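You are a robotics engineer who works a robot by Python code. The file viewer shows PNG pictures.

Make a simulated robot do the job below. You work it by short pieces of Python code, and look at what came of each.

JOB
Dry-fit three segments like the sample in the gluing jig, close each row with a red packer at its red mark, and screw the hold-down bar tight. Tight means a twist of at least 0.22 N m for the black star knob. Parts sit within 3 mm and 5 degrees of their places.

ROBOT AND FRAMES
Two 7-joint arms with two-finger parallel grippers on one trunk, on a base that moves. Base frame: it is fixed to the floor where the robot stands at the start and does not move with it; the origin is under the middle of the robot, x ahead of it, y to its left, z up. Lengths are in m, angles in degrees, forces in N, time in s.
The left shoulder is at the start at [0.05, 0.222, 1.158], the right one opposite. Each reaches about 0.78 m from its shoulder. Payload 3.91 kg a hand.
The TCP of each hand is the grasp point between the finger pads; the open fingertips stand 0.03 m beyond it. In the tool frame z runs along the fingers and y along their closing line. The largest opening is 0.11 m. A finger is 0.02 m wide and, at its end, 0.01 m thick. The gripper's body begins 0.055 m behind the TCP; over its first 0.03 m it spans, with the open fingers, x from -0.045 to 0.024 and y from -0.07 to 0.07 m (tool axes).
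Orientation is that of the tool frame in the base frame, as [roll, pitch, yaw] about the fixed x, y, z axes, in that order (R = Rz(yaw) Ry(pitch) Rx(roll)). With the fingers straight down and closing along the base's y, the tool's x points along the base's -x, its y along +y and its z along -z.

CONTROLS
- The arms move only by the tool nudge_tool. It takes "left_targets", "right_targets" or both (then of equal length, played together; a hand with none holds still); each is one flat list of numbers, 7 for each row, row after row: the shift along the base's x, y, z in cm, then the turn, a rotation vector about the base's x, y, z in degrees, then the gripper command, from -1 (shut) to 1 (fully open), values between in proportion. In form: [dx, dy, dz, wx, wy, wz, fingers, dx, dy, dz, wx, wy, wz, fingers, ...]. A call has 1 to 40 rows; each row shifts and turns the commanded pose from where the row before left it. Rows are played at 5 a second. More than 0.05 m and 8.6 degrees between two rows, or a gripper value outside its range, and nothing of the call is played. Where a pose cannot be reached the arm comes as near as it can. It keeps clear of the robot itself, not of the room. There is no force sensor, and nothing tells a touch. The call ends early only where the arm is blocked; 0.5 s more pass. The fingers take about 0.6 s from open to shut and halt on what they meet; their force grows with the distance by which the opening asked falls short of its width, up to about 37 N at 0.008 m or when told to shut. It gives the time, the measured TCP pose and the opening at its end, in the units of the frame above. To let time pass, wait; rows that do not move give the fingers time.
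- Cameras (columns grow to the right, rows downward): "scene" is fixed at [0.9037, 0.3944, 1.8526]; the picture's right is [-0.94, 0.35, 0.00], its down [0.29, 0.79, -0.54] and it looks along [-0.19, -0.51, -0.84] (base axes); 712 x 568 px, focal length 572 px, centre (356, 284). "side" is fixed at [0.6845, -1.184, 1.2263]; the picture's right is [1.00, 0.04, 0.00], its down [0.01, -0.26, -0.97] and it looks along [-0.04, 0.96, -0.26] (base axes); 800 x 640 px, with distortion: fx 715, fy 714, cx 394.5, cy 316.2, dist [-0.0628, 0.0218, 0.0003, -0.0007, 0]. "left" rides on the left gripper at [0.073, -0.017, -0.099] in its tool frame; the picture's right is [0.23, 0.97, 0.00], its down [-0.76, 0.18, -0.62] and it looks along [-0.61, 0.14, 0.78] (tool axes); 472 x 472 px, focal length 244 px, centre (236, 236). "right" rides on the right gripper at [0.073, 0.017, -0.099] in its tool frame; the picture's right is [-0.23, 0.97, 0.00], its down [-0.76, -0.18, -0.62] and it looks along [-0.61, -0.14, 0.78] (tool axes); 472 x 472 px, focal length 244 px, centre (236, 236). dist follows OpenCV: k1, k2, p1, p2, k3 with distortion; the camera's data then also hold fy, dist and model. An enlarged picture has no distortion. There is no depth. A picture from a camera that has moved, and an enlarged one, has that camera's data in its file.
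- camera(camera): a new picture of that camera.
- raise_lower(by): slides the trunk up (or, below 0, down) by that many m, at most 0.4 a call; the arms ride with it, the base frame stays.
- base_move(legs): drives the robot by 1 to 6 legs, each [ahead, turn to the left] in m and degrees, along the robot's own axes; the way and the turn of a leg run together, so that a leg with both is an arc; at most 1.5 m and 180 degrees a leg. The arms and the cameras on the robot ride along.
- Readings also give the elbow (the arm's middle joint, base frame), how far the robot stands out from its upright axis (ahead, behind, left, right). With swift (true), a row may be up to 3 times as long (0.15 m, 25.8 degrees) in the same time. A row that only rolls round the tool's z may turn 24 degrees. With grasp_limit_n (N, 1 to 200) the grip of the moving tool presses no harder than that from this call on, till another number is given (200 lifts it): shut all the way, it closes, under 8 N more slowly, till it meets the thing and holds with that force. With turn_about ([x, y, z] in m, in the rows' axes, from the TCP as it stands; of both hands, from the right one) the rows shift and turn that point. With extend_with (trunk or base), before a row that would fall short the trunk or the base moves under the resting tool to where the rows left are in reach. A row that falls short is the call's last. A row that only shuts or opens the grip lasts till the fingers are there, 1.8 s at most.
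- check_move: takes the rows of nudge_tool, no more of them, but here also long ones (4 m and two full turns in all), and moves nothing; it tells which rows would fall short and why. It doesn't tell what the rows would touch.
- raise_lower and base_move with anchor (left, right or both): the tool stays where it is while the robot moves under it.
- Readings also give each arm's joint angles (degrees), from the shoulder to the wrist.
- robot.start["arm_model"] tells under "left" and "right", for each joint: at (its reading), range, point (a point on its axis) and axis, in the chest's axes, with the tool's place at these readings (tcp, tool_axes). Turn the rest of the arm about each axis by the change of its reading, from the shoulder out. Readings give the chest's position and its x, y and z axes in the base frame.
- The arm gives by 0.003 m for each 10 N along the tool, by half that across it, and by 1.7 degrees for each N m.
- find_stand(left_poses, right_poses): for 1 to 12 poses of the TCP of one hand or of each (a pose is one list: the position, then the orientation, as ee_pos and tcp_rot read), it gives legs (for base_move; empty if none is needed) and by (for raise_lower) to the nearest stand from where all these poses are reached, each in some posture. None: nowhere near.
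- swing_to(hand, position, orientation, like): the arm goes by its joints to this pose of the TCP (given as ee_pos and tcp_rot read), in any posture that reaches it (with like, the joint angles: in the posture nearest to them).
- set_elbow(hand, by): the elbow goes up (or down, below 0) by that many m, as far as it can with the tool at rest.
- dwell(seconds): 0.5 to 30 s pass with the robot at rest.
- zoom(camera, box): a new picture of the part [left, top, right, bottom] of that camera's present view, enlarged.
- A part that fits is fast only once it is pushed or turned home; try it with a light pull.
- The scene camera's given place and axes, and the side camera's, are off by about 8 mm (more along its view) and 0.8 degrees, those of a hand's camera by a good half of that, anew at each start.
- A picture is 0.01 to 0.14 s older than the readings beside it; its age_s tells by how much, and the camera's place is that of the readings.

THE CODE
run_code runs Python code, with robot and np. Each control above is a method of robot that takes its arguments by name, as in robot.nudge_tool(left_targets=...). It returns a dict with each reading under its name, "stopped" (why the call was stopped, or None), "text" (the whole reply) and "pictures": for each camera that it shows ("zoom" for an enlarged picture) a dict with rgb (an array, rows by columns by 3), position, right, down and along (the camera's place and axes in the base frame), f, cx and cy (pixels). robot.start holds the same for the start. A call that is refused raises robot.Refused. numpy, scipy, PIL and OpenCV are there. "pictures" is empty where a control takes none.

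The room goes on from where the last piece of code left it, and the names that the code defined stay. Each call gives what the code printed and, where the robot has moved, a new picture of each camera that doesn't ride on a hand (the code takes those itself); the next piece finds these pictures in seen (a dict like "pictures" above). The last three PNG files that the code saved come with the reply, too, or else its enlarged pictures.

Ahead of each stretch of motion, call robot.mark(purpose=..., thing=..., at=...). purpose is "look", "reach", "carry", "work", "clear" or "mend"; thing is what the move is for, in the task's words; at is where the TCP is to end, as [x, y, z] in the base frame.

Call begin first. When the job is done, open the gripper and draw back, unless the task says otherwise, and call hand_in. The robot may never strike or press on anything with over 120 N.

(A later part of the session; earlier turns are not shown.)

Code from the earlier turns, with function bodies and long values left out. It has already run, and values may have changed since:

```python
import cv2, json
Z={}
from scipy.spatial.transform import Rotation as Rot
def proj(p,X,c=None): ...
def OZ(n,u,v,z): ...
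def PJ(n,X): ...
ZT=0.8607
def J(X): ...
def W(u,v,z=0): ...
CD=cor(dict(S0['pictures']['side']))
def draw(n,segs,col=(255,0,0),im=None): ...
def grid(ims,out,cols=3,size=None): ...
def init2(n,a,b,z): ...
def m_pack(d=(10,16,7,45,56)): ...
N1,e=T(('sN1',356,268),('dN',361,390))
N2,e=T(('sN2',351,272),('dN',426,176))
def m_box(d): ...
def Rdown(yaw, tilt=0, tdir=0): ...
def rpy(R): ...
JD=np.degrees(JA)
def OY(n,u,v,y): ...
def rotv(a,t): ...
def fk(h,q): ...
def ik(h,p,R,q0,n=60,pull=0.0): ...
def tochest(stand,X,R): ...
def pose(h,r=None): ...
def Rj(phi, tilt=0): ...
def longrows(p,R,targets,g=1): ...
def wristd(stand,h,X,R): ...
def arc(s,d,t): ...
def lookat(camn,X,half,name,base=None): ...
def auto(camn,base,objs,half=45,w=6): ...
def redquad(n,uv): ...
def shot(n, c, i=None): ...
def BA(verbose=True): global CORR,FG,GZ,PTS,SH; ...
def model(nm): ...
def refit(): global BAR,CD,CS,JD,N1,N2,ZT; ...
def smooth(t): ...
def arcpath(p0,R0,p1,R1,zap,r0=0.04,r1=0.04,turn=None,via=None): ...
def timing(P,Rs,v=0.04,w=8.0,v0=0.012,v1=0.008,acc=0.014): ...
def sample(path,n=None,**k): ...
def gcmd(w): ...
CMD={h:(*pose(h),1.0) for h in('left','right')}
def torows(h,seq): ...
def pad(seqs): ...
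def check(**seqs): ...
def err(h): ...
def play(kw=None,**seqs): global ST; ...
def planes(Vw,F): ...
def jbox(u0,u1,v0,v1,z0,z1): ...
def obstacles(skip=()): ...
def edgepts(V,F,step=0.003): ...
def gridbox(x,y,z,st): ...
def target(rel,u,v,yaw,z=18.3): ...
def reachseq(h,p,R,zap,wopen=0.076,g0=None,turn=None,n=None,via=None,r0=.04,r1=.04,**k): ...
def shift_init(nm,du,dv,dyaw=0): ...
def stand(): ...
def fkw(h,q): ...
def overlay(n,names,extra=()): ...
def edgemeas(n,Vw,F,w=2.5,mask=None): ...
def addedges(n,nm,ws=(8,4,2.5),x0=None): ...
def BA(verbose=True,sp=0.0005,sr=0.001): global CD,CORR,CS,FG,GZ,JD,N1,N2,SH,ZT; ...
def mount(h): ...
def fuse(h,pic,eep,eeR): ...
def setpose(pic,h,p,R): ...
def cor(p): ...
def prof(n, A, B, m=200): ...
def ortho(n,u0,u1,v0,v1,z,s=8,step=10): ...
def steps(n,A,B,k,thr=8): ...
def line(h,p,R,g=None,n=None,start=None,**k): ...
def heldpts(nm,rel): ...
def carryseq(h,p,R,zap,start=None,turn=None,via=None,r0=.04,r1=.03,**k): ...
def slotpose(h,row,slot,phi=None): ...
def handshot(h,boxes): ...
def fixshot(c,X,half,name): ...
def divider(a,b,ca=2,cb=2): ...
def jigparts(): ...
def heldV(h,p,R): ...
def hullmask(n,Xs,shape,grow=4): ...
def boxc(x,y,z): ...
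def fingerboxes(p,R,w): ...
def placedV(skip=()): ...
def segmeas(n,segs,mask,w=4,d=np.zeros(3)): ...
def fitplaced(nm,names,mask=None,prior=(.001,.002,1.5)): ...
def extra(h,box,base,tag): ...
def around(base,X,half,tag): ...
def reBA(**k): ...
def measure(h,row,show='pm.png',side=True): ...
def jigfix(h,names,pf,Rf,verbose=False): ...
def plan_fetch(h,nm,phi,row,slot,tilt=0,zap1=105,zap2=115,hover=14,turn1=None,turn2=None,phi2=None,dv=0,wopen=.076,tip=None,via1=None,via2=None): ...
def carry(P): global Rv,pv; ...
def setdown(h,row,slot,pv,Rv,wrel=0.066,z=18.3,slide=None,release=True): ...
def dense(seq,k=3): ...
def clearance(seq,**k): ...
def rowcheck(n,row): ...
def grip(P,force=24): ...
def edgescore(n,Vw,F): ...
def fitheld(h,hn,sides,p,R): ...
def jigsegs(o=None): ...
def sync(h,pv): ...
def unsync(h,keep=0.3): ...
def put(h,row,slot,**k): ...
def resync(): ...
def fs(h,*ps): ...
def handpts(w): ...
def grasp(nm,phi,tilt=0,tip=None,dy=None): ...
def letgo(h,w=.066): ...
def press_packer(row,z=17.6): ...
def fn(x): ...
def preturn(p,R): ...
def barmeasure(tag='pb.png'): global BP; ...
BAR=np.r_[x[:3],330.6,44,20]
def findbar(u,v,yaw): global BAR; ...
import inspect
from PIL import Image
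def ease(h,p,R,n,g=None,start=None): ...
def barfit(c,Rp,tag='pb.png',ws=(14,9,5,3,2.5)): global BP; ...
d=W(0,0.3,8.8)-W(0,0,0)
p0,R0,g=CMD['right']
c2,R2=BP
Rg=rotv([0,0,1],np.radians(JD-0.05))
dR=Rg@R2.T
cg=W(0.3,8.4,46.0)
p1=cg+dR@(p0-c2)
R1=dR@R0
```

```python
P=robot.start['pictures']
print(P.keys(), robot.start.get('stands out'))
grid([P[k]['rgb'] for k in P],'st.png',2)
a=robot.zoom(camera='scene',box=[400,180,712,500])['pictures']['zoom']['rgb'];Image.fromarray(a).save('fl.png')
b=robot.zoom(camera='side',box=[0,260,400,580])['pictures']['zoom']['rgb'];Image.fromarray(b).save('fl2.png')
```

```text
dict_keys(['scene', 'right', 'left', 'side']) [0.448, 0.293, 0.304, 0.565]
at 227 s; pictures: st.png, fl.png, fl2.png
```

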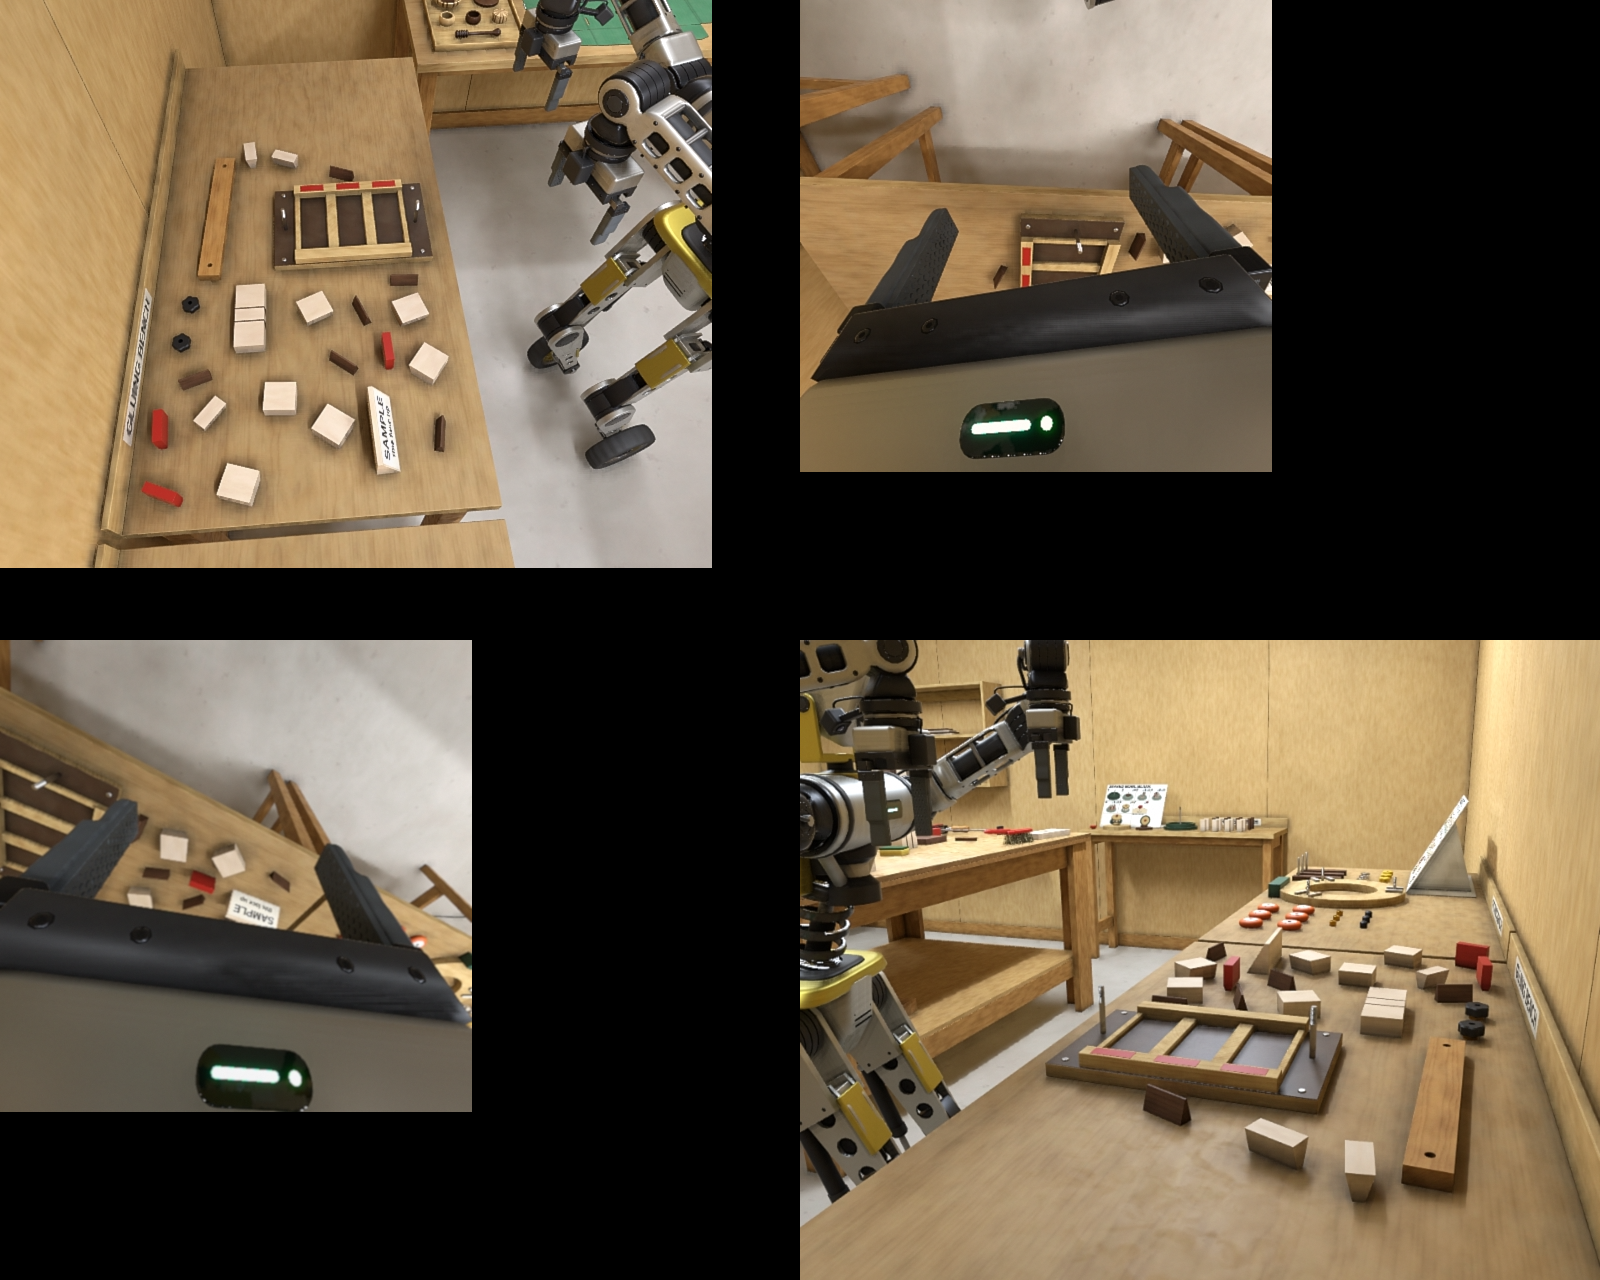

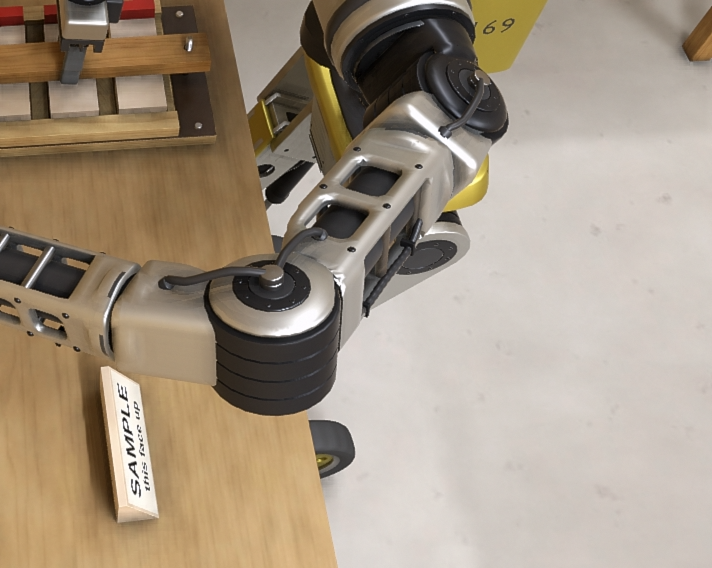

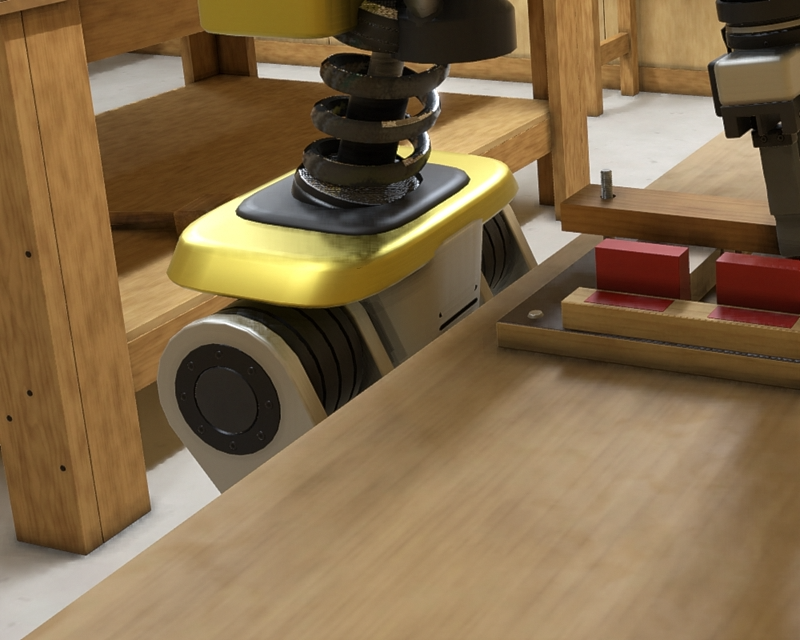

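```python
print(BAR)
cam=robot.camera(camera='left')['pictures']['left']
bx=[]
for N in(N1,N2):
    u,v=proj(cam,N-[0,0,.007])[0];print(u,v);bx.append([int(u-40),int(v-40),int(u+40),int(v+40)])
names,pf,Rf=handshot('left',[b for b in bx if min(b)>=0 and max(b)<=472])
ns=[fixshot('scene',N1-[0,0,.01],16,'k1s'),fixshot('side',N1-[0,0,.01],22,'k1d'),fixshot('scene',N2-[0,0,.01],16,'k2s'),fixshot('side',N2-[0,0,.01],22,'k2d')]
grid([Z[n]['rgb'] for n in names+ns],'k.png',3,(600,480))
```

```text
[  0.8656  -0.4424  52.4574 330.6     44.      20.    ]
443.93049285618656 40.06278083215335
349.06088149742664 25.539453710832248
at 227 s; pictures: k.png
```

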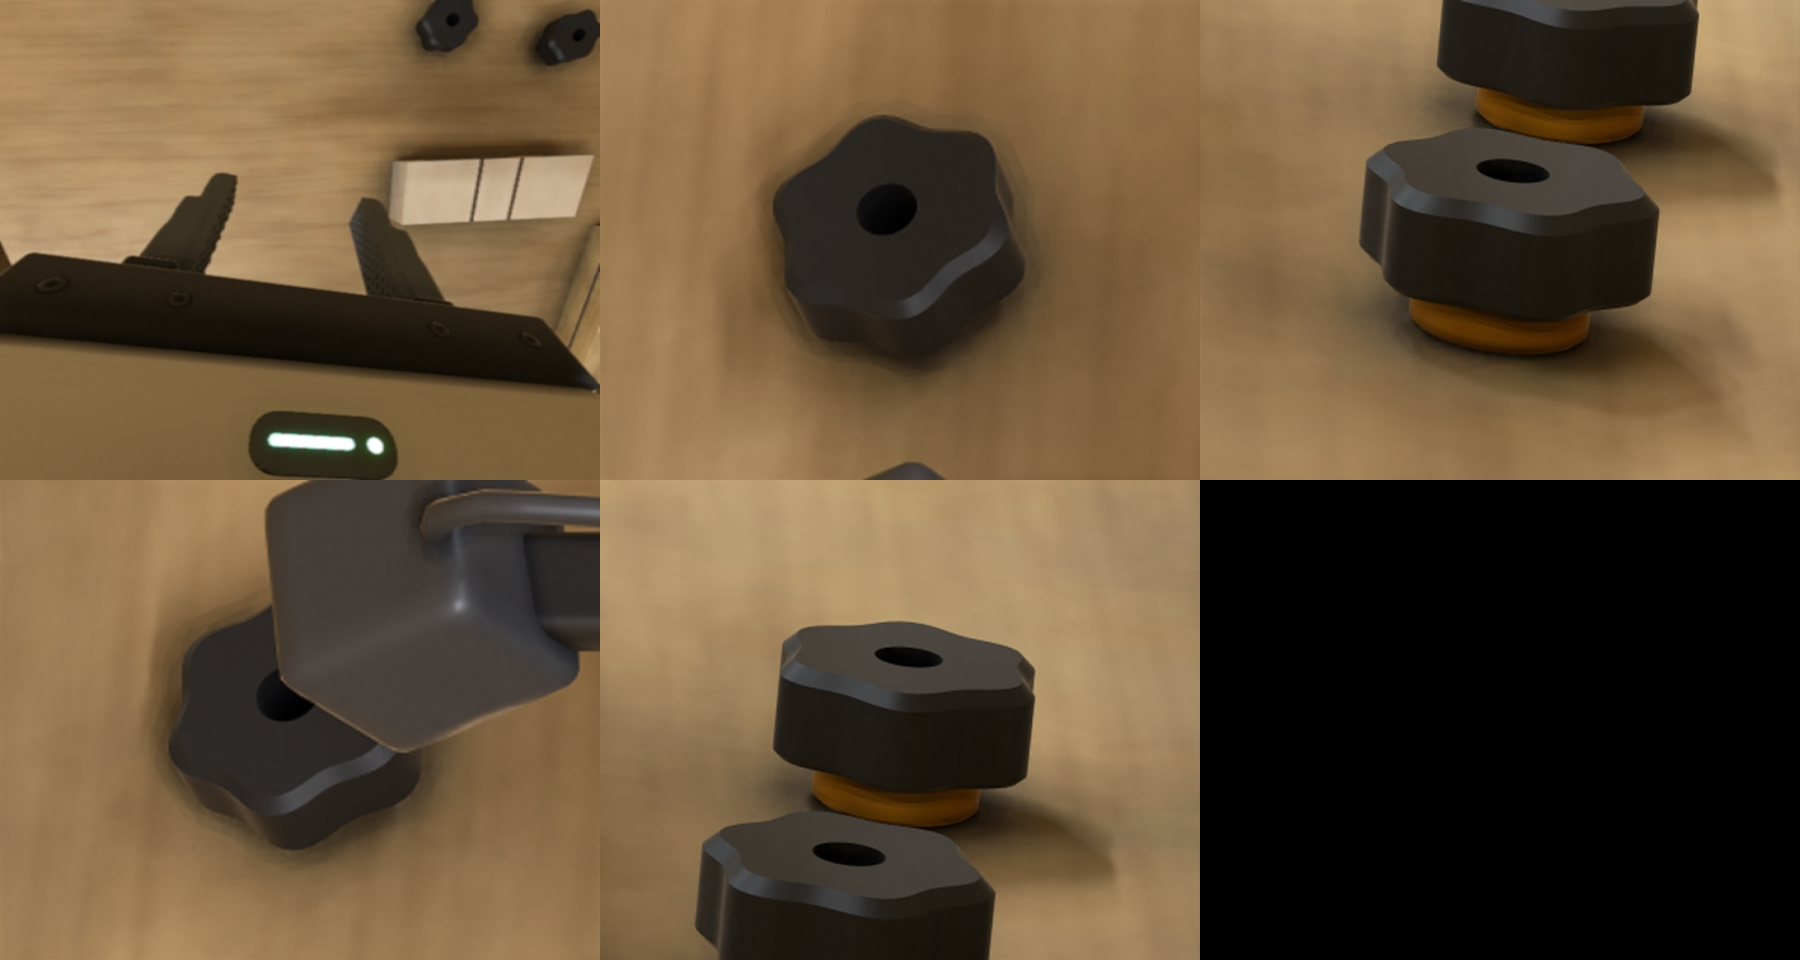

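```python
def knoblines(c,R,ph=0):
    # c: centre of the top face; R: axes (z up the knob, x through a lobe)
    a=np.linspace(0,2*np.pi,73);r=.01765+.00135*np.cos(6*a);L=[]
    def ring(r,z):
        P=np.c_[r*np.cos(a),r*np.sin(a),z+0*a]@R.T+c;return list(zip(P[:-1],P[1:]))
    return ring(r,-.0017)+ring(r,-.015)+ring(.0047+0*a,0)+ring(.011+0*a,-.021)
def Rz(j): return rotv([0,0,1],np.radians(JD+j))
ims=[draw(n,knoblines(N,Rz(ph)),(0,255,0)) for n,N,ph in(('k1s',N1,-15),('k1d',N1,-15),('k2s',N2,-33),('k2d',N2,-33))]
grid(ims,'k.png',2,(712,568))
BAR=np.r_[W(1.0,8.0,0)[:2],JD+.1,330.6,44,20,ZT+.0462]
def knobgrip(N,phi,tilt,ztip=7.5):
    R=Rj(phi,tilt);zd=R[:,2];P=N-[0,0,.007]   # point of the axis on the pads' centre line
    s=((ztip-14)/1000)/zd[2];return P+zd*(s-.03),R
for N,ph in((N1,-15),(N2,-33)):
    for t in(16,18,20,22):
        p,R=knobgrip(N,ph,t);print(J(p),t,round(wristd(stand(),'left',p,R)[0],3),clearance([(p,R,gcmd(.056))]*2,top=4))
```

```text
[325.3 181.8  36.3] 16 0.581 [('hand', 'N1', 1.7, '1/4'), ('hand', 'N2', 12.0, '1/4'), ('hand', 'wall', 14.8, '1/4'), ('hand', 'sample', 48.8, '1/4')]
[324.6 182.   36. ] 18 0.574 [('hand', 'N1', 1.7, '1/4'), ('hand', 'N2', 11.7, '1/4'), ('hand', 'wall', 19.4, '1/4'), ('hand', 'sample', 46.4, '1/4')]
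[323.9 182.2  35.7] 20 0.567 [('hand', 'N1', 1.4, '1/4'), ('hand', 'N2', 11.4, '1/4'), ('hand', 'wall', 24.0, '1/4'), ('hand', 'sample', 44.0, '1/4')]
[323.2 182.4  35.3] 22 0.561 [('hand', 'N1', 1.6, '1/4'), ('hand', 'N2', 11.1, '1/4'), ('hand', 'wall', 28.7, '1/4'), ('hand', 'sample', 41.4, '1/4')]
[337.  267.8  36.3] 16 0.59 [('hand', 'N2', 1.2, '1/4'), ('hand', 'wall', 2.2, '1/4'), ('hand', 'N1', 25.3, '1/4'), ('hand', 'rail', 31.3, '1/4')]
[336.3 268.2  36. ] 18 0.584 [('hand', 'N2', 1.2, '1/4'), ('hand', 'wall', 6.2, '1/4'), ('hand', 'N1', 25.2, '1/4'), ('hand', 'rail', 31.2, '1/4')]
[335.7 268.6  35.7] 20 0.579 [('hand', 'N2', 1.2, '1/4'), ('hand', 'wall', 10.2, '1/4'), ('hand', 'N1', 25.1, '1/4'), ('hand', 'rail', 31.1, '1/4')]
[335.1 269.   35.3] 22 0.574 [('hand', 'N2', 1.2, '1/4'), ('hand', 'wall', 14.3, '1/4'), ('hand', 'N1', 25.0, '1/4'), ('hand', 'rail', 31.0, '1/4')]
at 227 s; pictures: k.png
```

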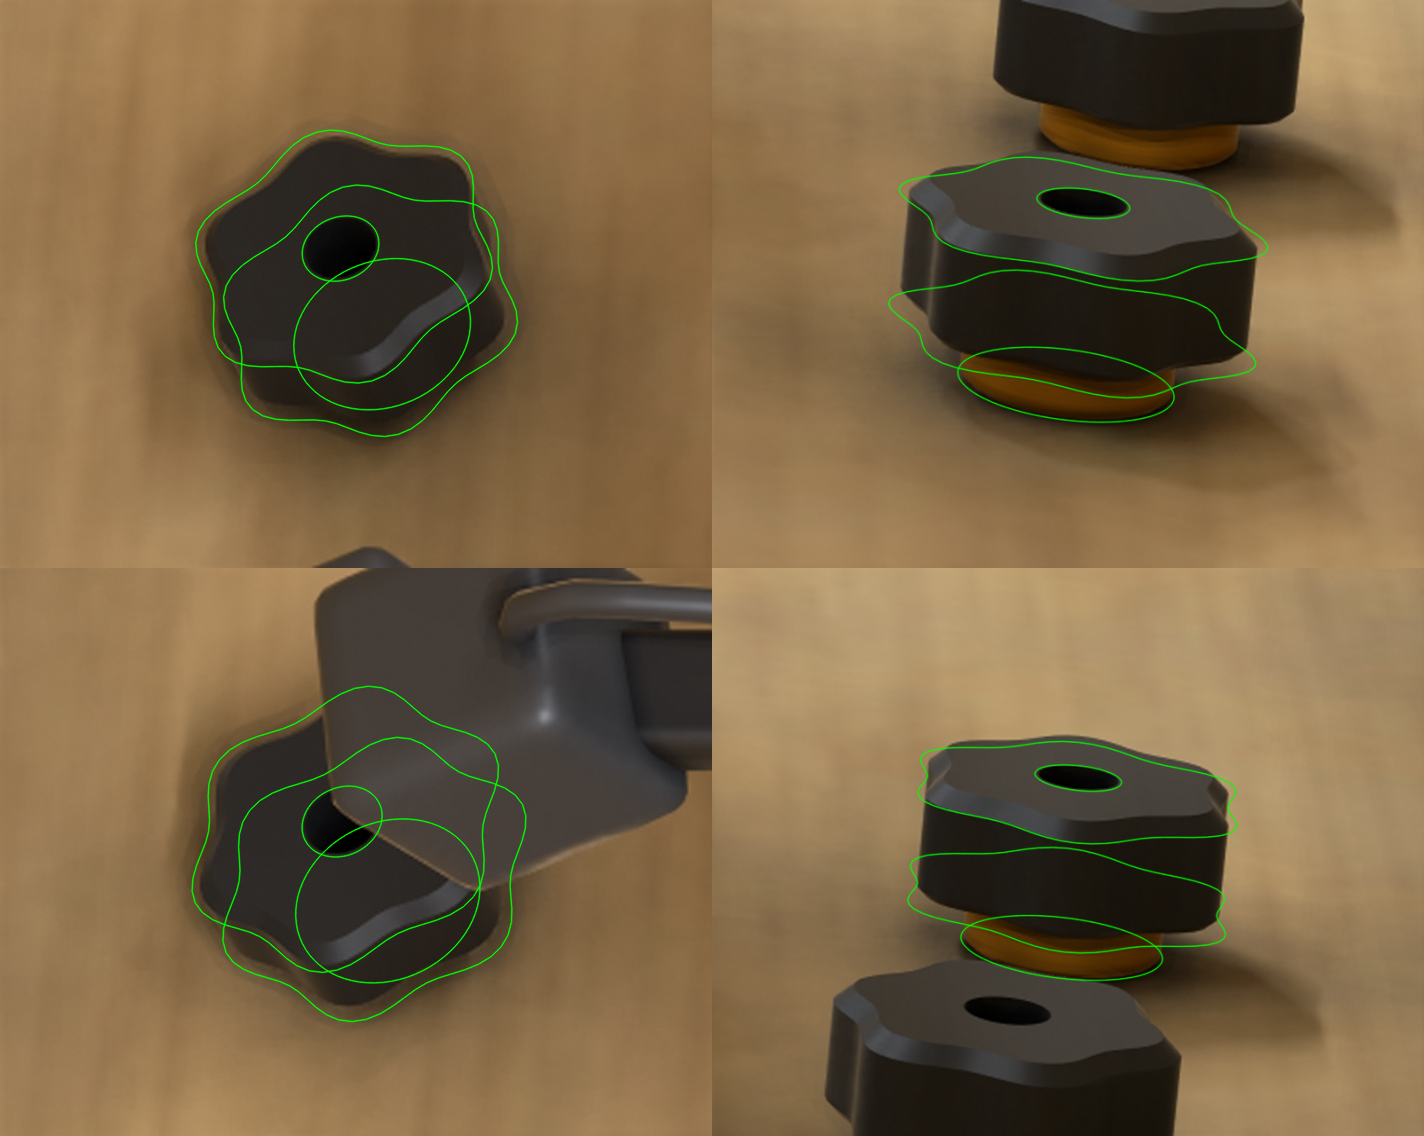

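```python
def knoblines(c,R,ph=0):
    a=np.linspace(0,2*np.pi,73);r=.01675+.00125*np.cos(6*a)
    def ring(r,z):
        P=np.c_[r*np.cos(a),r*np.sin(a),z+0*a]@R.T+c;return list(zip(P[:-1],P[1:]))
    return ring(r,-.0017)+ring(r,-.0135)+ring(.0047+0*a,0)+ring(.011+0*a,-.021)
pK,RK=knobgrip(N1,-15,19.5,7.5)
sl=reachseq('left',pK+[0,0,.030],RK,120,.056)
p0,R0,g=CMD['right']
gO=gcmd(.06)
sr=[(a,b,gO) for a,b,f in sample(arcpath(p0,R0,W(30,-220,235),Rj(0,0),ZT+.235,.08,.001,None,None))]
for a,b,c in sl: print(np.round(J(a),1))
for a,b,c in sr: print('r',np.round(J(a),1))
print(clearance(sl),clearance(sr))
print(check(left=sl,right=sr))
print(proj(CD,np.array([W(30,-220,205),PTS['T1'],PTS['T2'],W(120,-220,330)])))
```

```text
[221.1 355.7 128.7]
[236.7 329.5 127.4]
[256.1 296.7 125.7]
[275.6 263.9 124.1]
[295.  231.2 121.5]
[311.9 202.7 112.8]
[322.1 185.5  95.7]
[324.  182.2  77.2]
[324.  182.2  65.8]
r [ -1.5   6.5 100.8]
r [ -1.5   6.5 133.2]
r [ -1.2   4.9 172.6]
r [  1.2 -12.7 207.3]
r [  5.9 -46.2 226.9]
r [ 11.2 -84.6 234.1]
r [  16.6 -123.7  235. ]
r [  21.7 -159.9  235. ]
r [  25.6 -188.1  235. ]
r [  28.3 -208.1  235. ]
r [  30. -220.  235.]
[('hand', 'N1', 13.2, '25/25'), ('hand', 'N2', 21.2, '25/25'), ('hand', 'wall', 22.9, '22/25'), ('hand', 'rail', 51.4, '22/25')] [('hand', 'bar', 6.7, '1/31'), ('hand', 'K1', 23.4, '1/31'), ('hand', 'B1', 23.4, '1/31'), ('hand', 'W3', 23.5, '1/31')]
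every row is in reach
[[355.6338 307.9996]
 [301.2431 346.6062]
 [514.1772 366.4542]
 [453.5807 169.2012]]
at 227 s; pictures: scene, side
```

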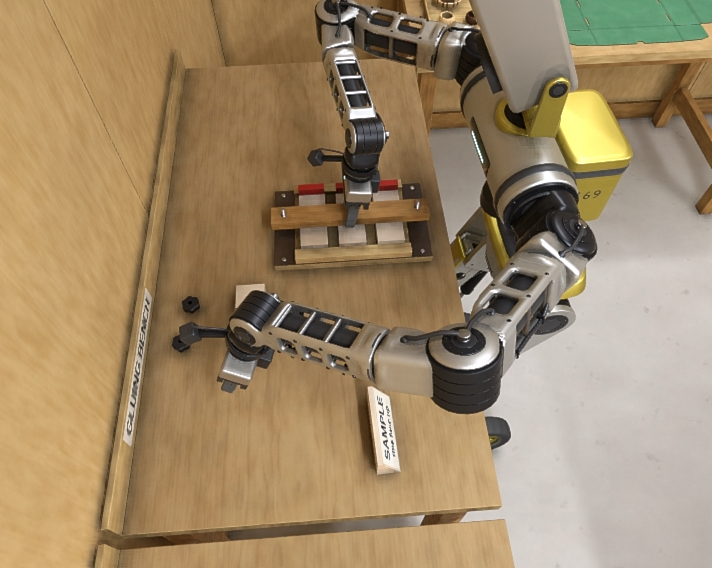

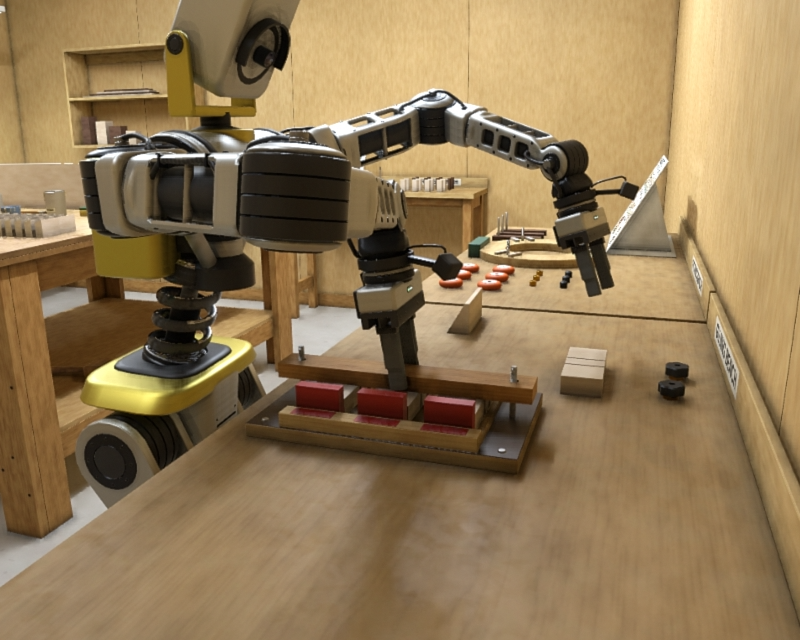

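```python
letgo('right',.06)
robot.mark(purpose='reach',thing='black star knob',at=pK.tolist())
play(left=sl,right=sr)
def holecentre(n,guess,r=.0047,thr=None,ret=False):
    # darkest blob near the guessed hole centre
    im=Z[n]['rgb'].astype(float).mean(2);im=cv2.GaussianBlur(im,(0,0),1.5)
    q=proj(Z[n],guess)[0];rad=np.linalg.norm(proj(Z[n],guess+Z[n]['right']*r)[0]-q)
    yy,xx=np.mgrid[:im.shape[0],:im.shape[1]];m=np.hypot(xx-q[0],yy-q[1])<rad*2.0
    lo=np.percentile(im[m],3);hi=np.percentile(im[m],60);t=thr or lo+(hi-lo)*.6
    b=((im<t)&m).astype(np.uint8);k,lab,st,ce=cv2.connectedComponentsWithStats(b);j=1+np.argmax(st[1:,4])
    cs,_=cv2.findContours((lab==j).astype(np.uint8),cv2.RETR_EXTERNAL,cv2.CHAIN_APPROX_NONE);e=cv2.fitEllipse(cv2.convexHull(cs[0]))
    return np.array(e[0])+.5,e
def handzoom(h,X,half):
    cam=robot.camera(camera=h)['pictures'][h];u,v=proj(cam,X)[0]
    u=np.clip(u,half,472-half);v=np.clip(v,half,472-half)
    return handshot(h,[[int(u-half),int(v-half),int(u+half),int(v+half)]])
names,pf,Rf=handzoom('left',N1-[0,0,.005],70)
ns=[fixshot('scene',N1+[0,0,.01],30,'k1s'),fixshot('side',N1+[0,0,.01],40,'k1d')]
grid([draw(n,knoblines(N1,Rz(-15)),(0,255,0)) for n in names+ns],'k.png',2)
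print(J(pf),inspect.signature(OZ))
```

```text
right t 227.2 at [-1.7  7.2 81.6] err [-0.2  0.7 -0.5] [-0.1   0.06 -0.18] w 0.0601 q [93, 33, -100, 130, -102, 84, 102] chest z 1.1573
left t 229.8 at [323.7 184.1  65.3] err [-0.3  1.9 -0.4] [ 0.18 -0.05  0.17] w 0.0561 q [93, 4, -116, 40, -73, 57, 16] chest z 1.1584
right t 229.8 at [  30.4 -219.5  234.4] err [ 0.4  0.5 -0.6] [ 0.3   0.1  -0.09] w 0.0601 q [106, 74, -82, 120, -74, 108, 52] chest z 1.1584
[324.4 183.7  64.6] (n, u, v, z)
at 230 s; pictures: scene, side, k.png
```

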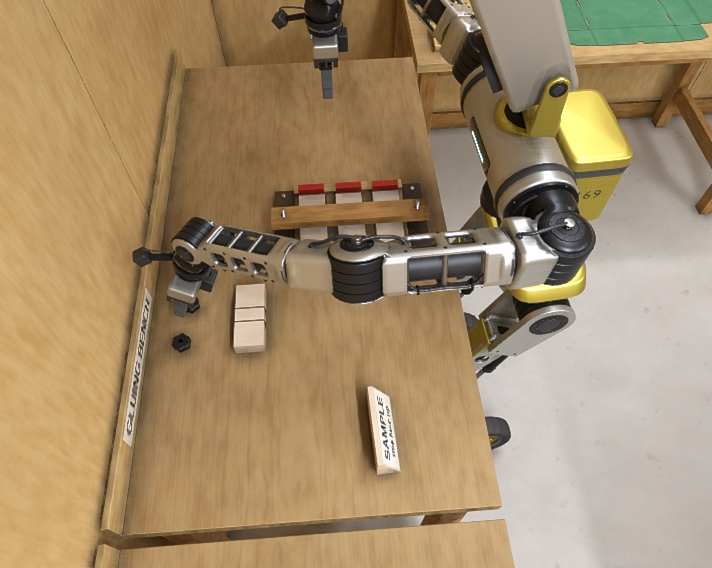

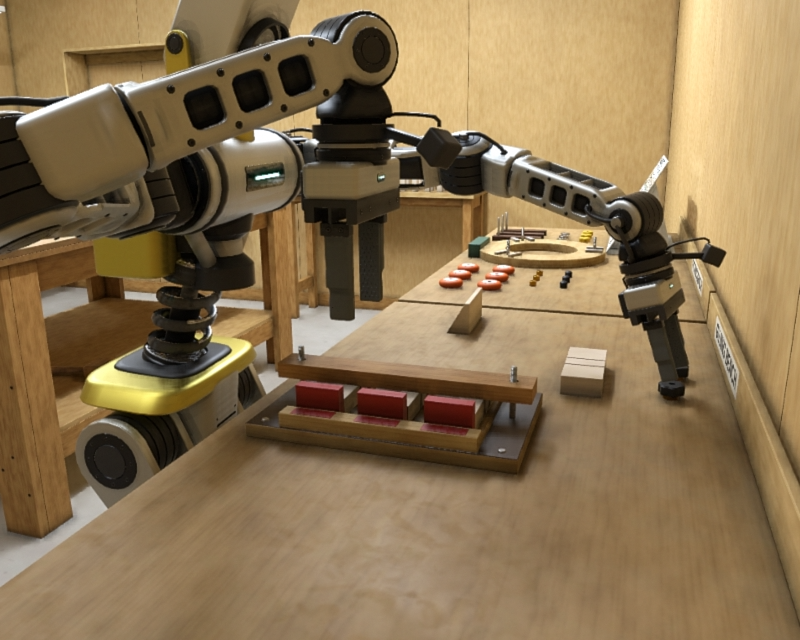

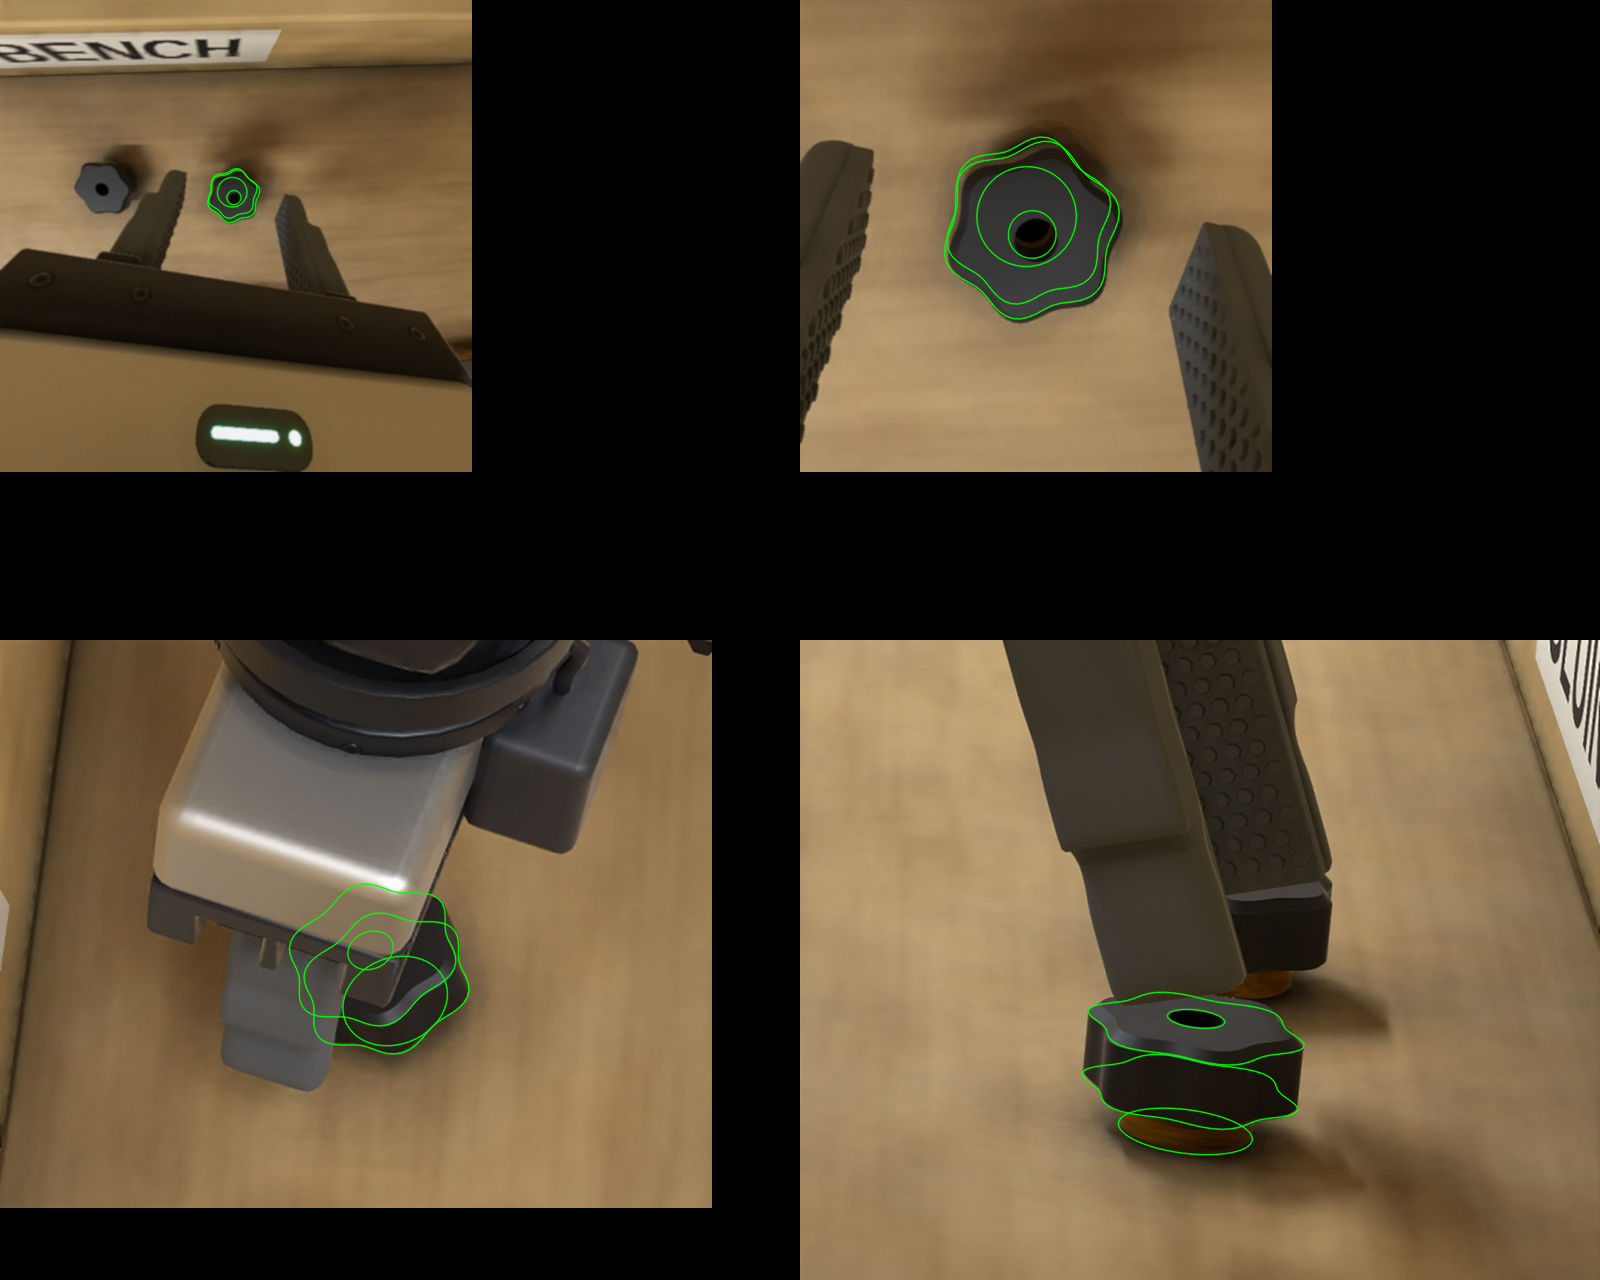

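```python
pK2=pK+(W(-0.8,-0.6,0.3)-W(0,0,0))
seq=ease('left',pK2,RK,3)
play(kw=dict(grasp_limit_n=28),left=seq+[(pK2,RK,-1)]*2)
names,pf,Rf=handzoom('left',N1-[0,0,.005],70)
ns=[fixshot('side',N1+[0,0,.0],40,'k1d')]
grid([draw(n,knoblines(N1,Rz(-15)),(0,255,0)) for n in names[1:]+ns]+[Z[n]['rgb'] for n in names[1:]+ns],'k.png',2)
print(J(pf))
```

```text
left t 232.1 at [322.7 180.6  36.3] err [-0.5 -1.   0.3] [ 0.18 -0.05  0.17] w 0.0349 q [89, 3, -117, 37, -74, 55, 15] chest z 1.1584
[323.7 180.7  36.2]
at 232 s; pictures: scene, side, k.png
```

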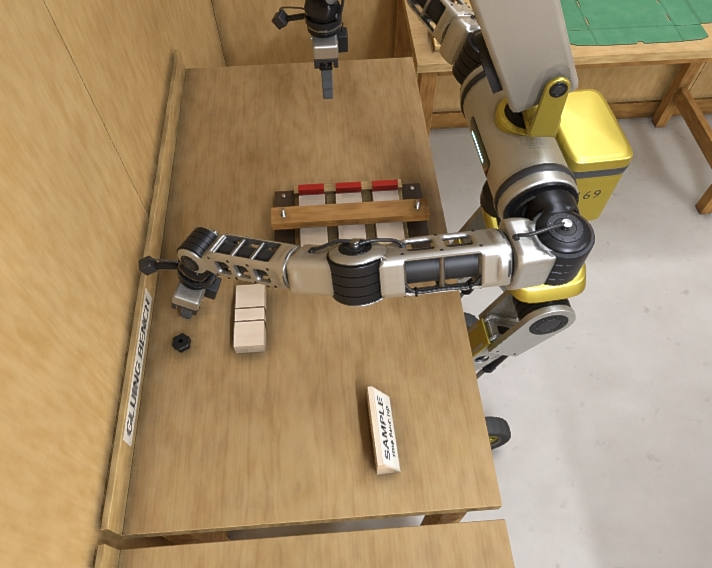

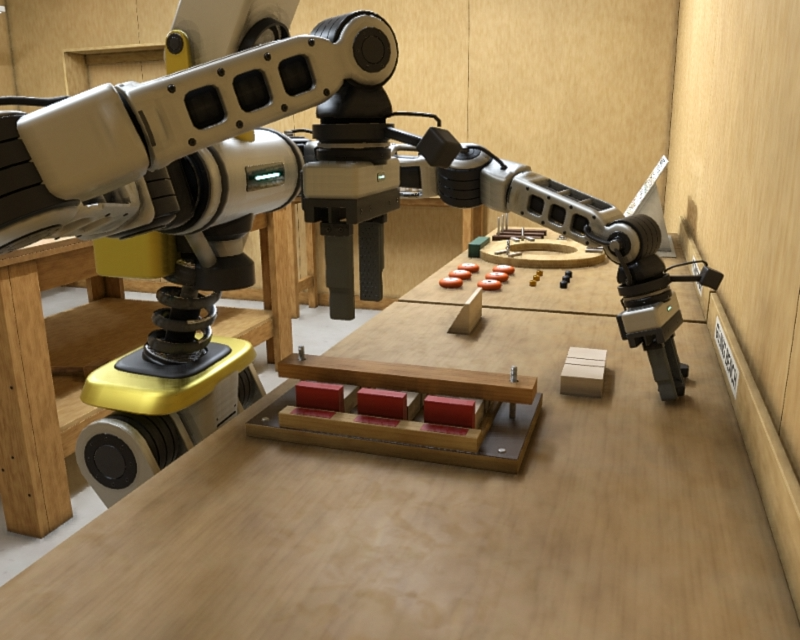

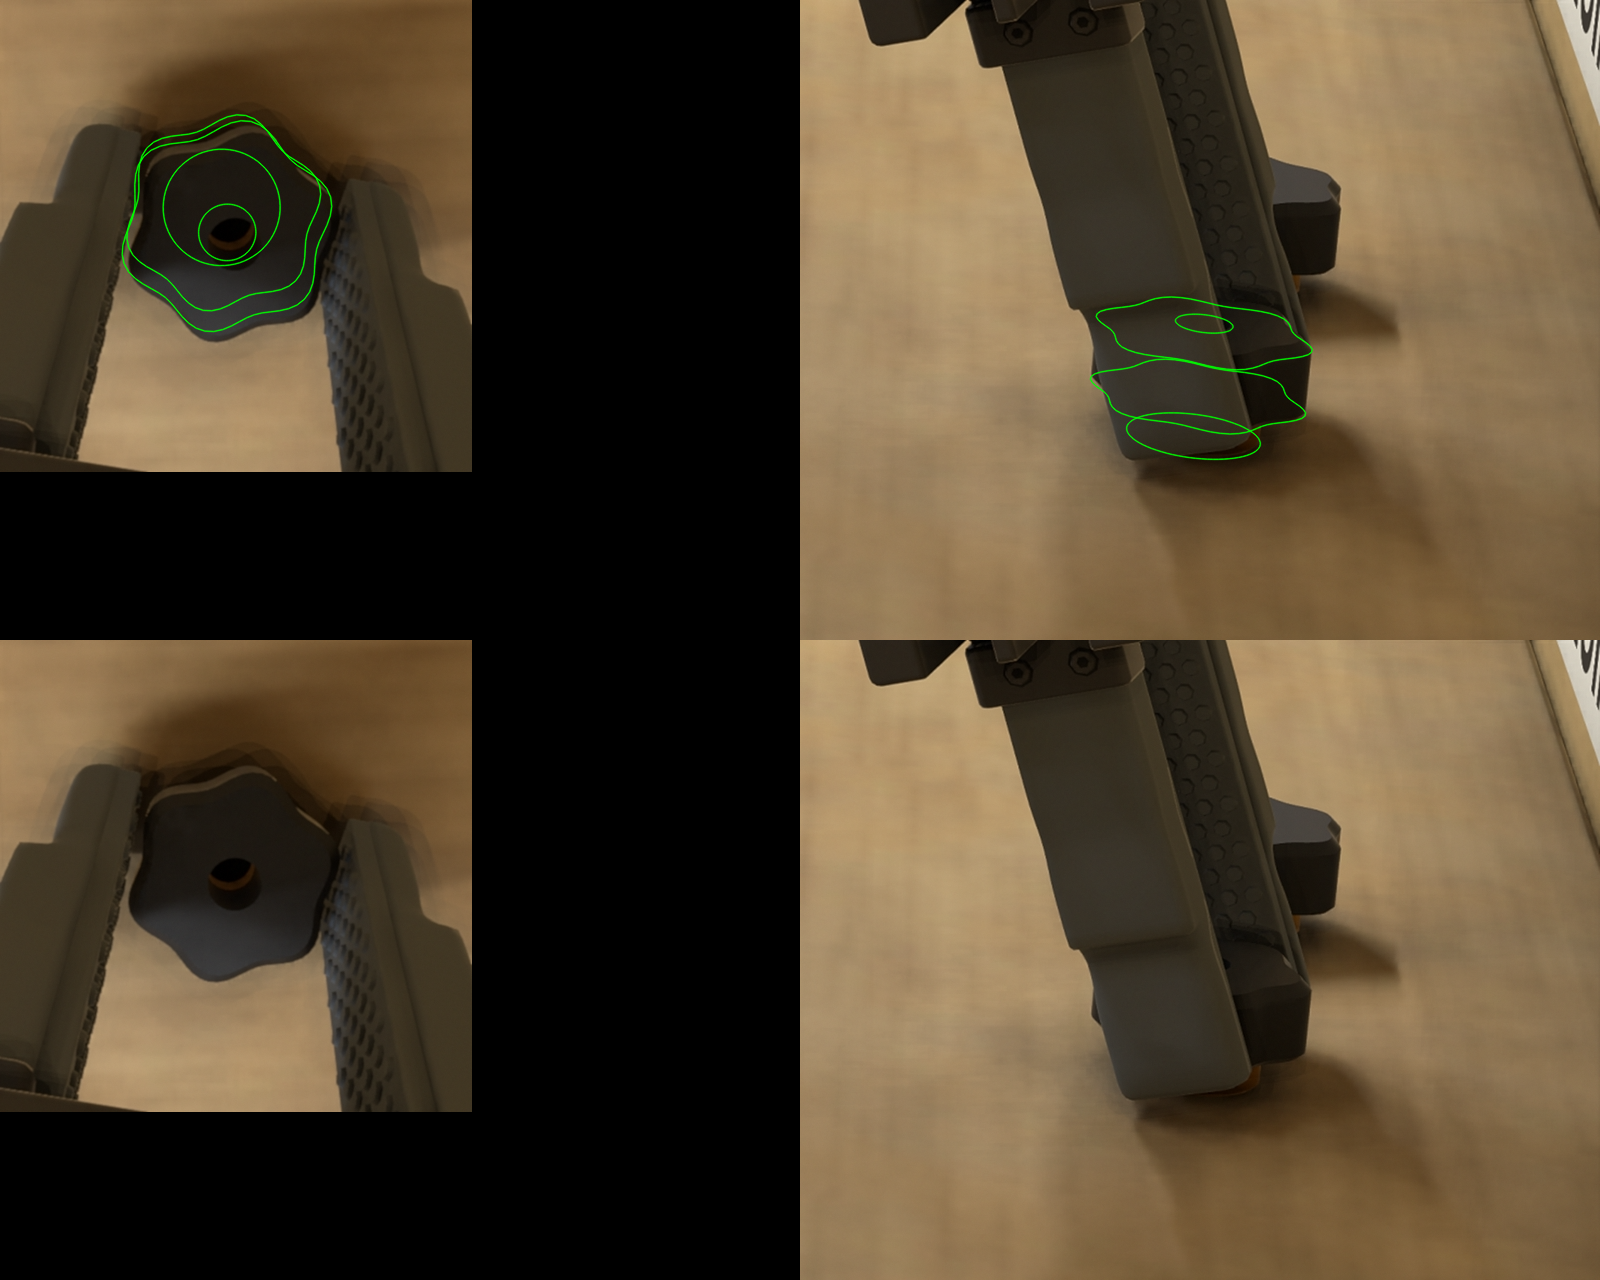

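```python
X=OZ(names[1],233.5,242,N1[2]);print(J(X))
relK=(Rf.T@(X-pf),Rf.T@Rz(-15));print(relK[0]*1000)
def ktarget(rel,T,zbot,phi):
    Rk=Rz(phi);R=Rk@rel[1].T;top=np.r_[T[:2],ZT+(zbot+21)/1000];return top-R@rel[0],R
PH=68
pH,RH=ktarget(relK,PTS['T2'],90,PH)
seq=carryseq('left',pH,RH,142,v=.035)
kp=np.array([relK[0]+relK[1]@[.018*np.cos(a),.018*np.sin(a),z] for a in np.arange(0,6.28,.5) for z in(0,-.021)])
for a,b,c in seq: print(np.round(J(a),1))
print(clearance(seq,skip=('N1',),held=kp,w=.035,top=5),wristd(stand(),'left',pH,RH)[0])
cone=[(*ktarget(relK,PTS['T2'],84,ph),-1) for ph in np.arange(PH,-150,-8.4)]
print(check(left=seq+cone))
```

```text
[329.8 179.2  21. ]
[ 0.8543  0.0009 16.4081]
[323.2 181.6  53.5]
[323.2 181.6  82.8]
[321.3 179.7 115.3]
[305.7 164.6 134. ]
[289.  148.4 139.9]
[272.3 132.3 141.9]
[255.6 116.1 142. ]
[238.9  99.9 142. ]
[222.2  83.7 142. ]
[205.5  67.6 142. ]
[188.8  51.4 142. ]
[172.1  35.2 141.8]
[155.5  19.1 139.9]
[142.7   6.7 134.8]
[138.2   2.3 126.2]
[('load', 'T2', 9.4, '42/43'), ('hand', 'T2', 10.6, '43/43'), ('hand', 'wall', 23.7, '1/43'), ('load', 'bar', 23.8, '43/43'), ('hand', 'N2', 27.6, '1/43')] 0.5379424253193943
every row is in reach
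at 232 s; pictures: scene, side
```

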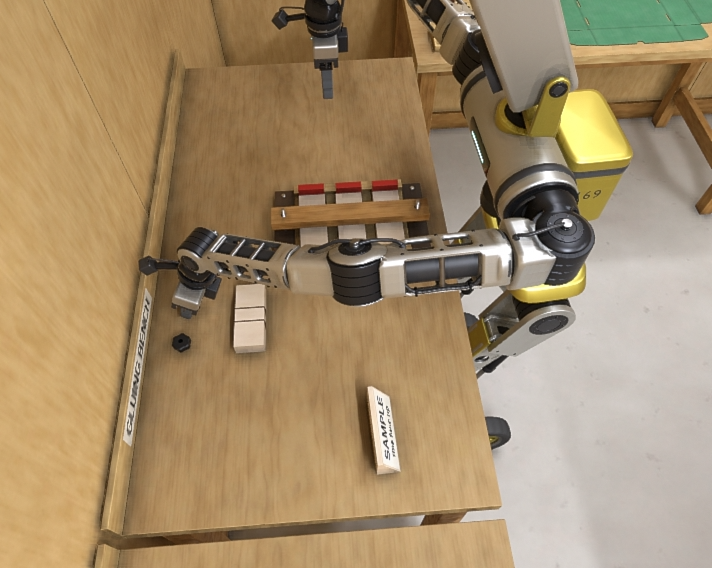

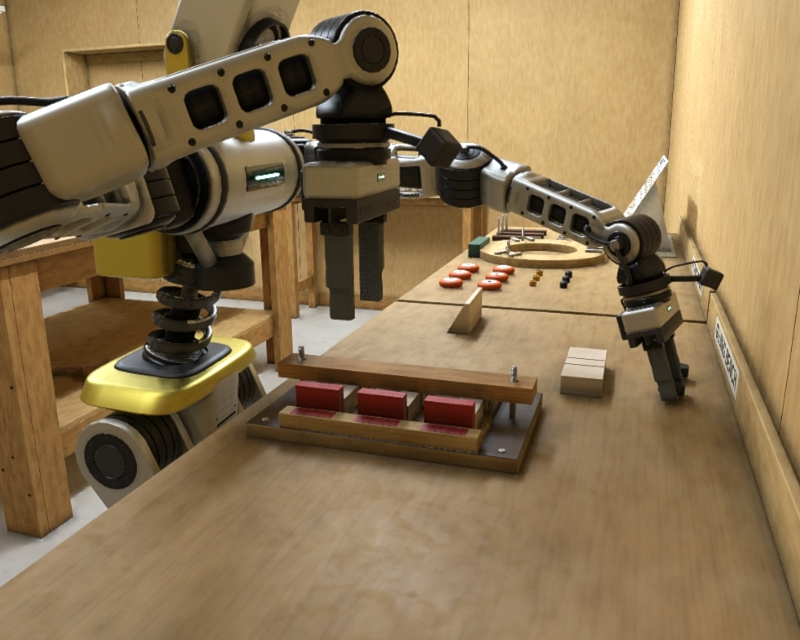

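```python
robot.mark(purpose='carry',thing='black star knob',at=pH.tolist())
play(left=seq)
def kview(T,tag='k.png',rel=None,h='left'):
    rel=rel or relK
    p,R=pose(h);X=p+R@rel[0]
    names,pf,Rf=handzoom(h,X,75);X=pf+Rf@rel[0];Rk=Rf@rel[1]
    ns=[fixshot('scene',T+[0,0,.008],20,'ks'),fixshot('side',T+[0,0,.006],28,'kd')]
    a=np.linspace(0,2*np.pi,25);ims=[]
    for n in names[1:]+ns:
        im=draw(n,knoblines(X,Rk),(0,255,0))
        for z,r in((0,.003),(-.018,.004)):
            P=T+np.c_[r*np.cos(a),r*np.sin(a),z+0*a];im=draw(n,list(zip(P[:-1],P[1:])),(255,0,255),im)
        ims.append(im)
    grid(ims+[Z[n]['rgb'] for n in names[1:]+ns],tag,3,(660,560))
    print('hand',J(pf),'knob bottom',J(X-Rk[:,2]*.021),'lean',np.degrees(Rk[:2,2]).round(1),'stud',J(T));return names,pf,Rf
names,pf,Rf=kview(PTS['T2'])
```

```text
left t 235.6 at [138.2   2.1 125.6] err [ 0.  -0.3 -0.5] [ 0.04  0.19 -0.18] w 0.0349 q [107, -21, -116, 55, -72, 88, 134] chest z 1.1607
hand [138.1   2.8 125.8] knob bottom [140.3   8.7  89.6] lean [ 0.2 -0.2] stud [140.5   8.2  84.3]
at 236 s; pictures: scene, side, k.png
```

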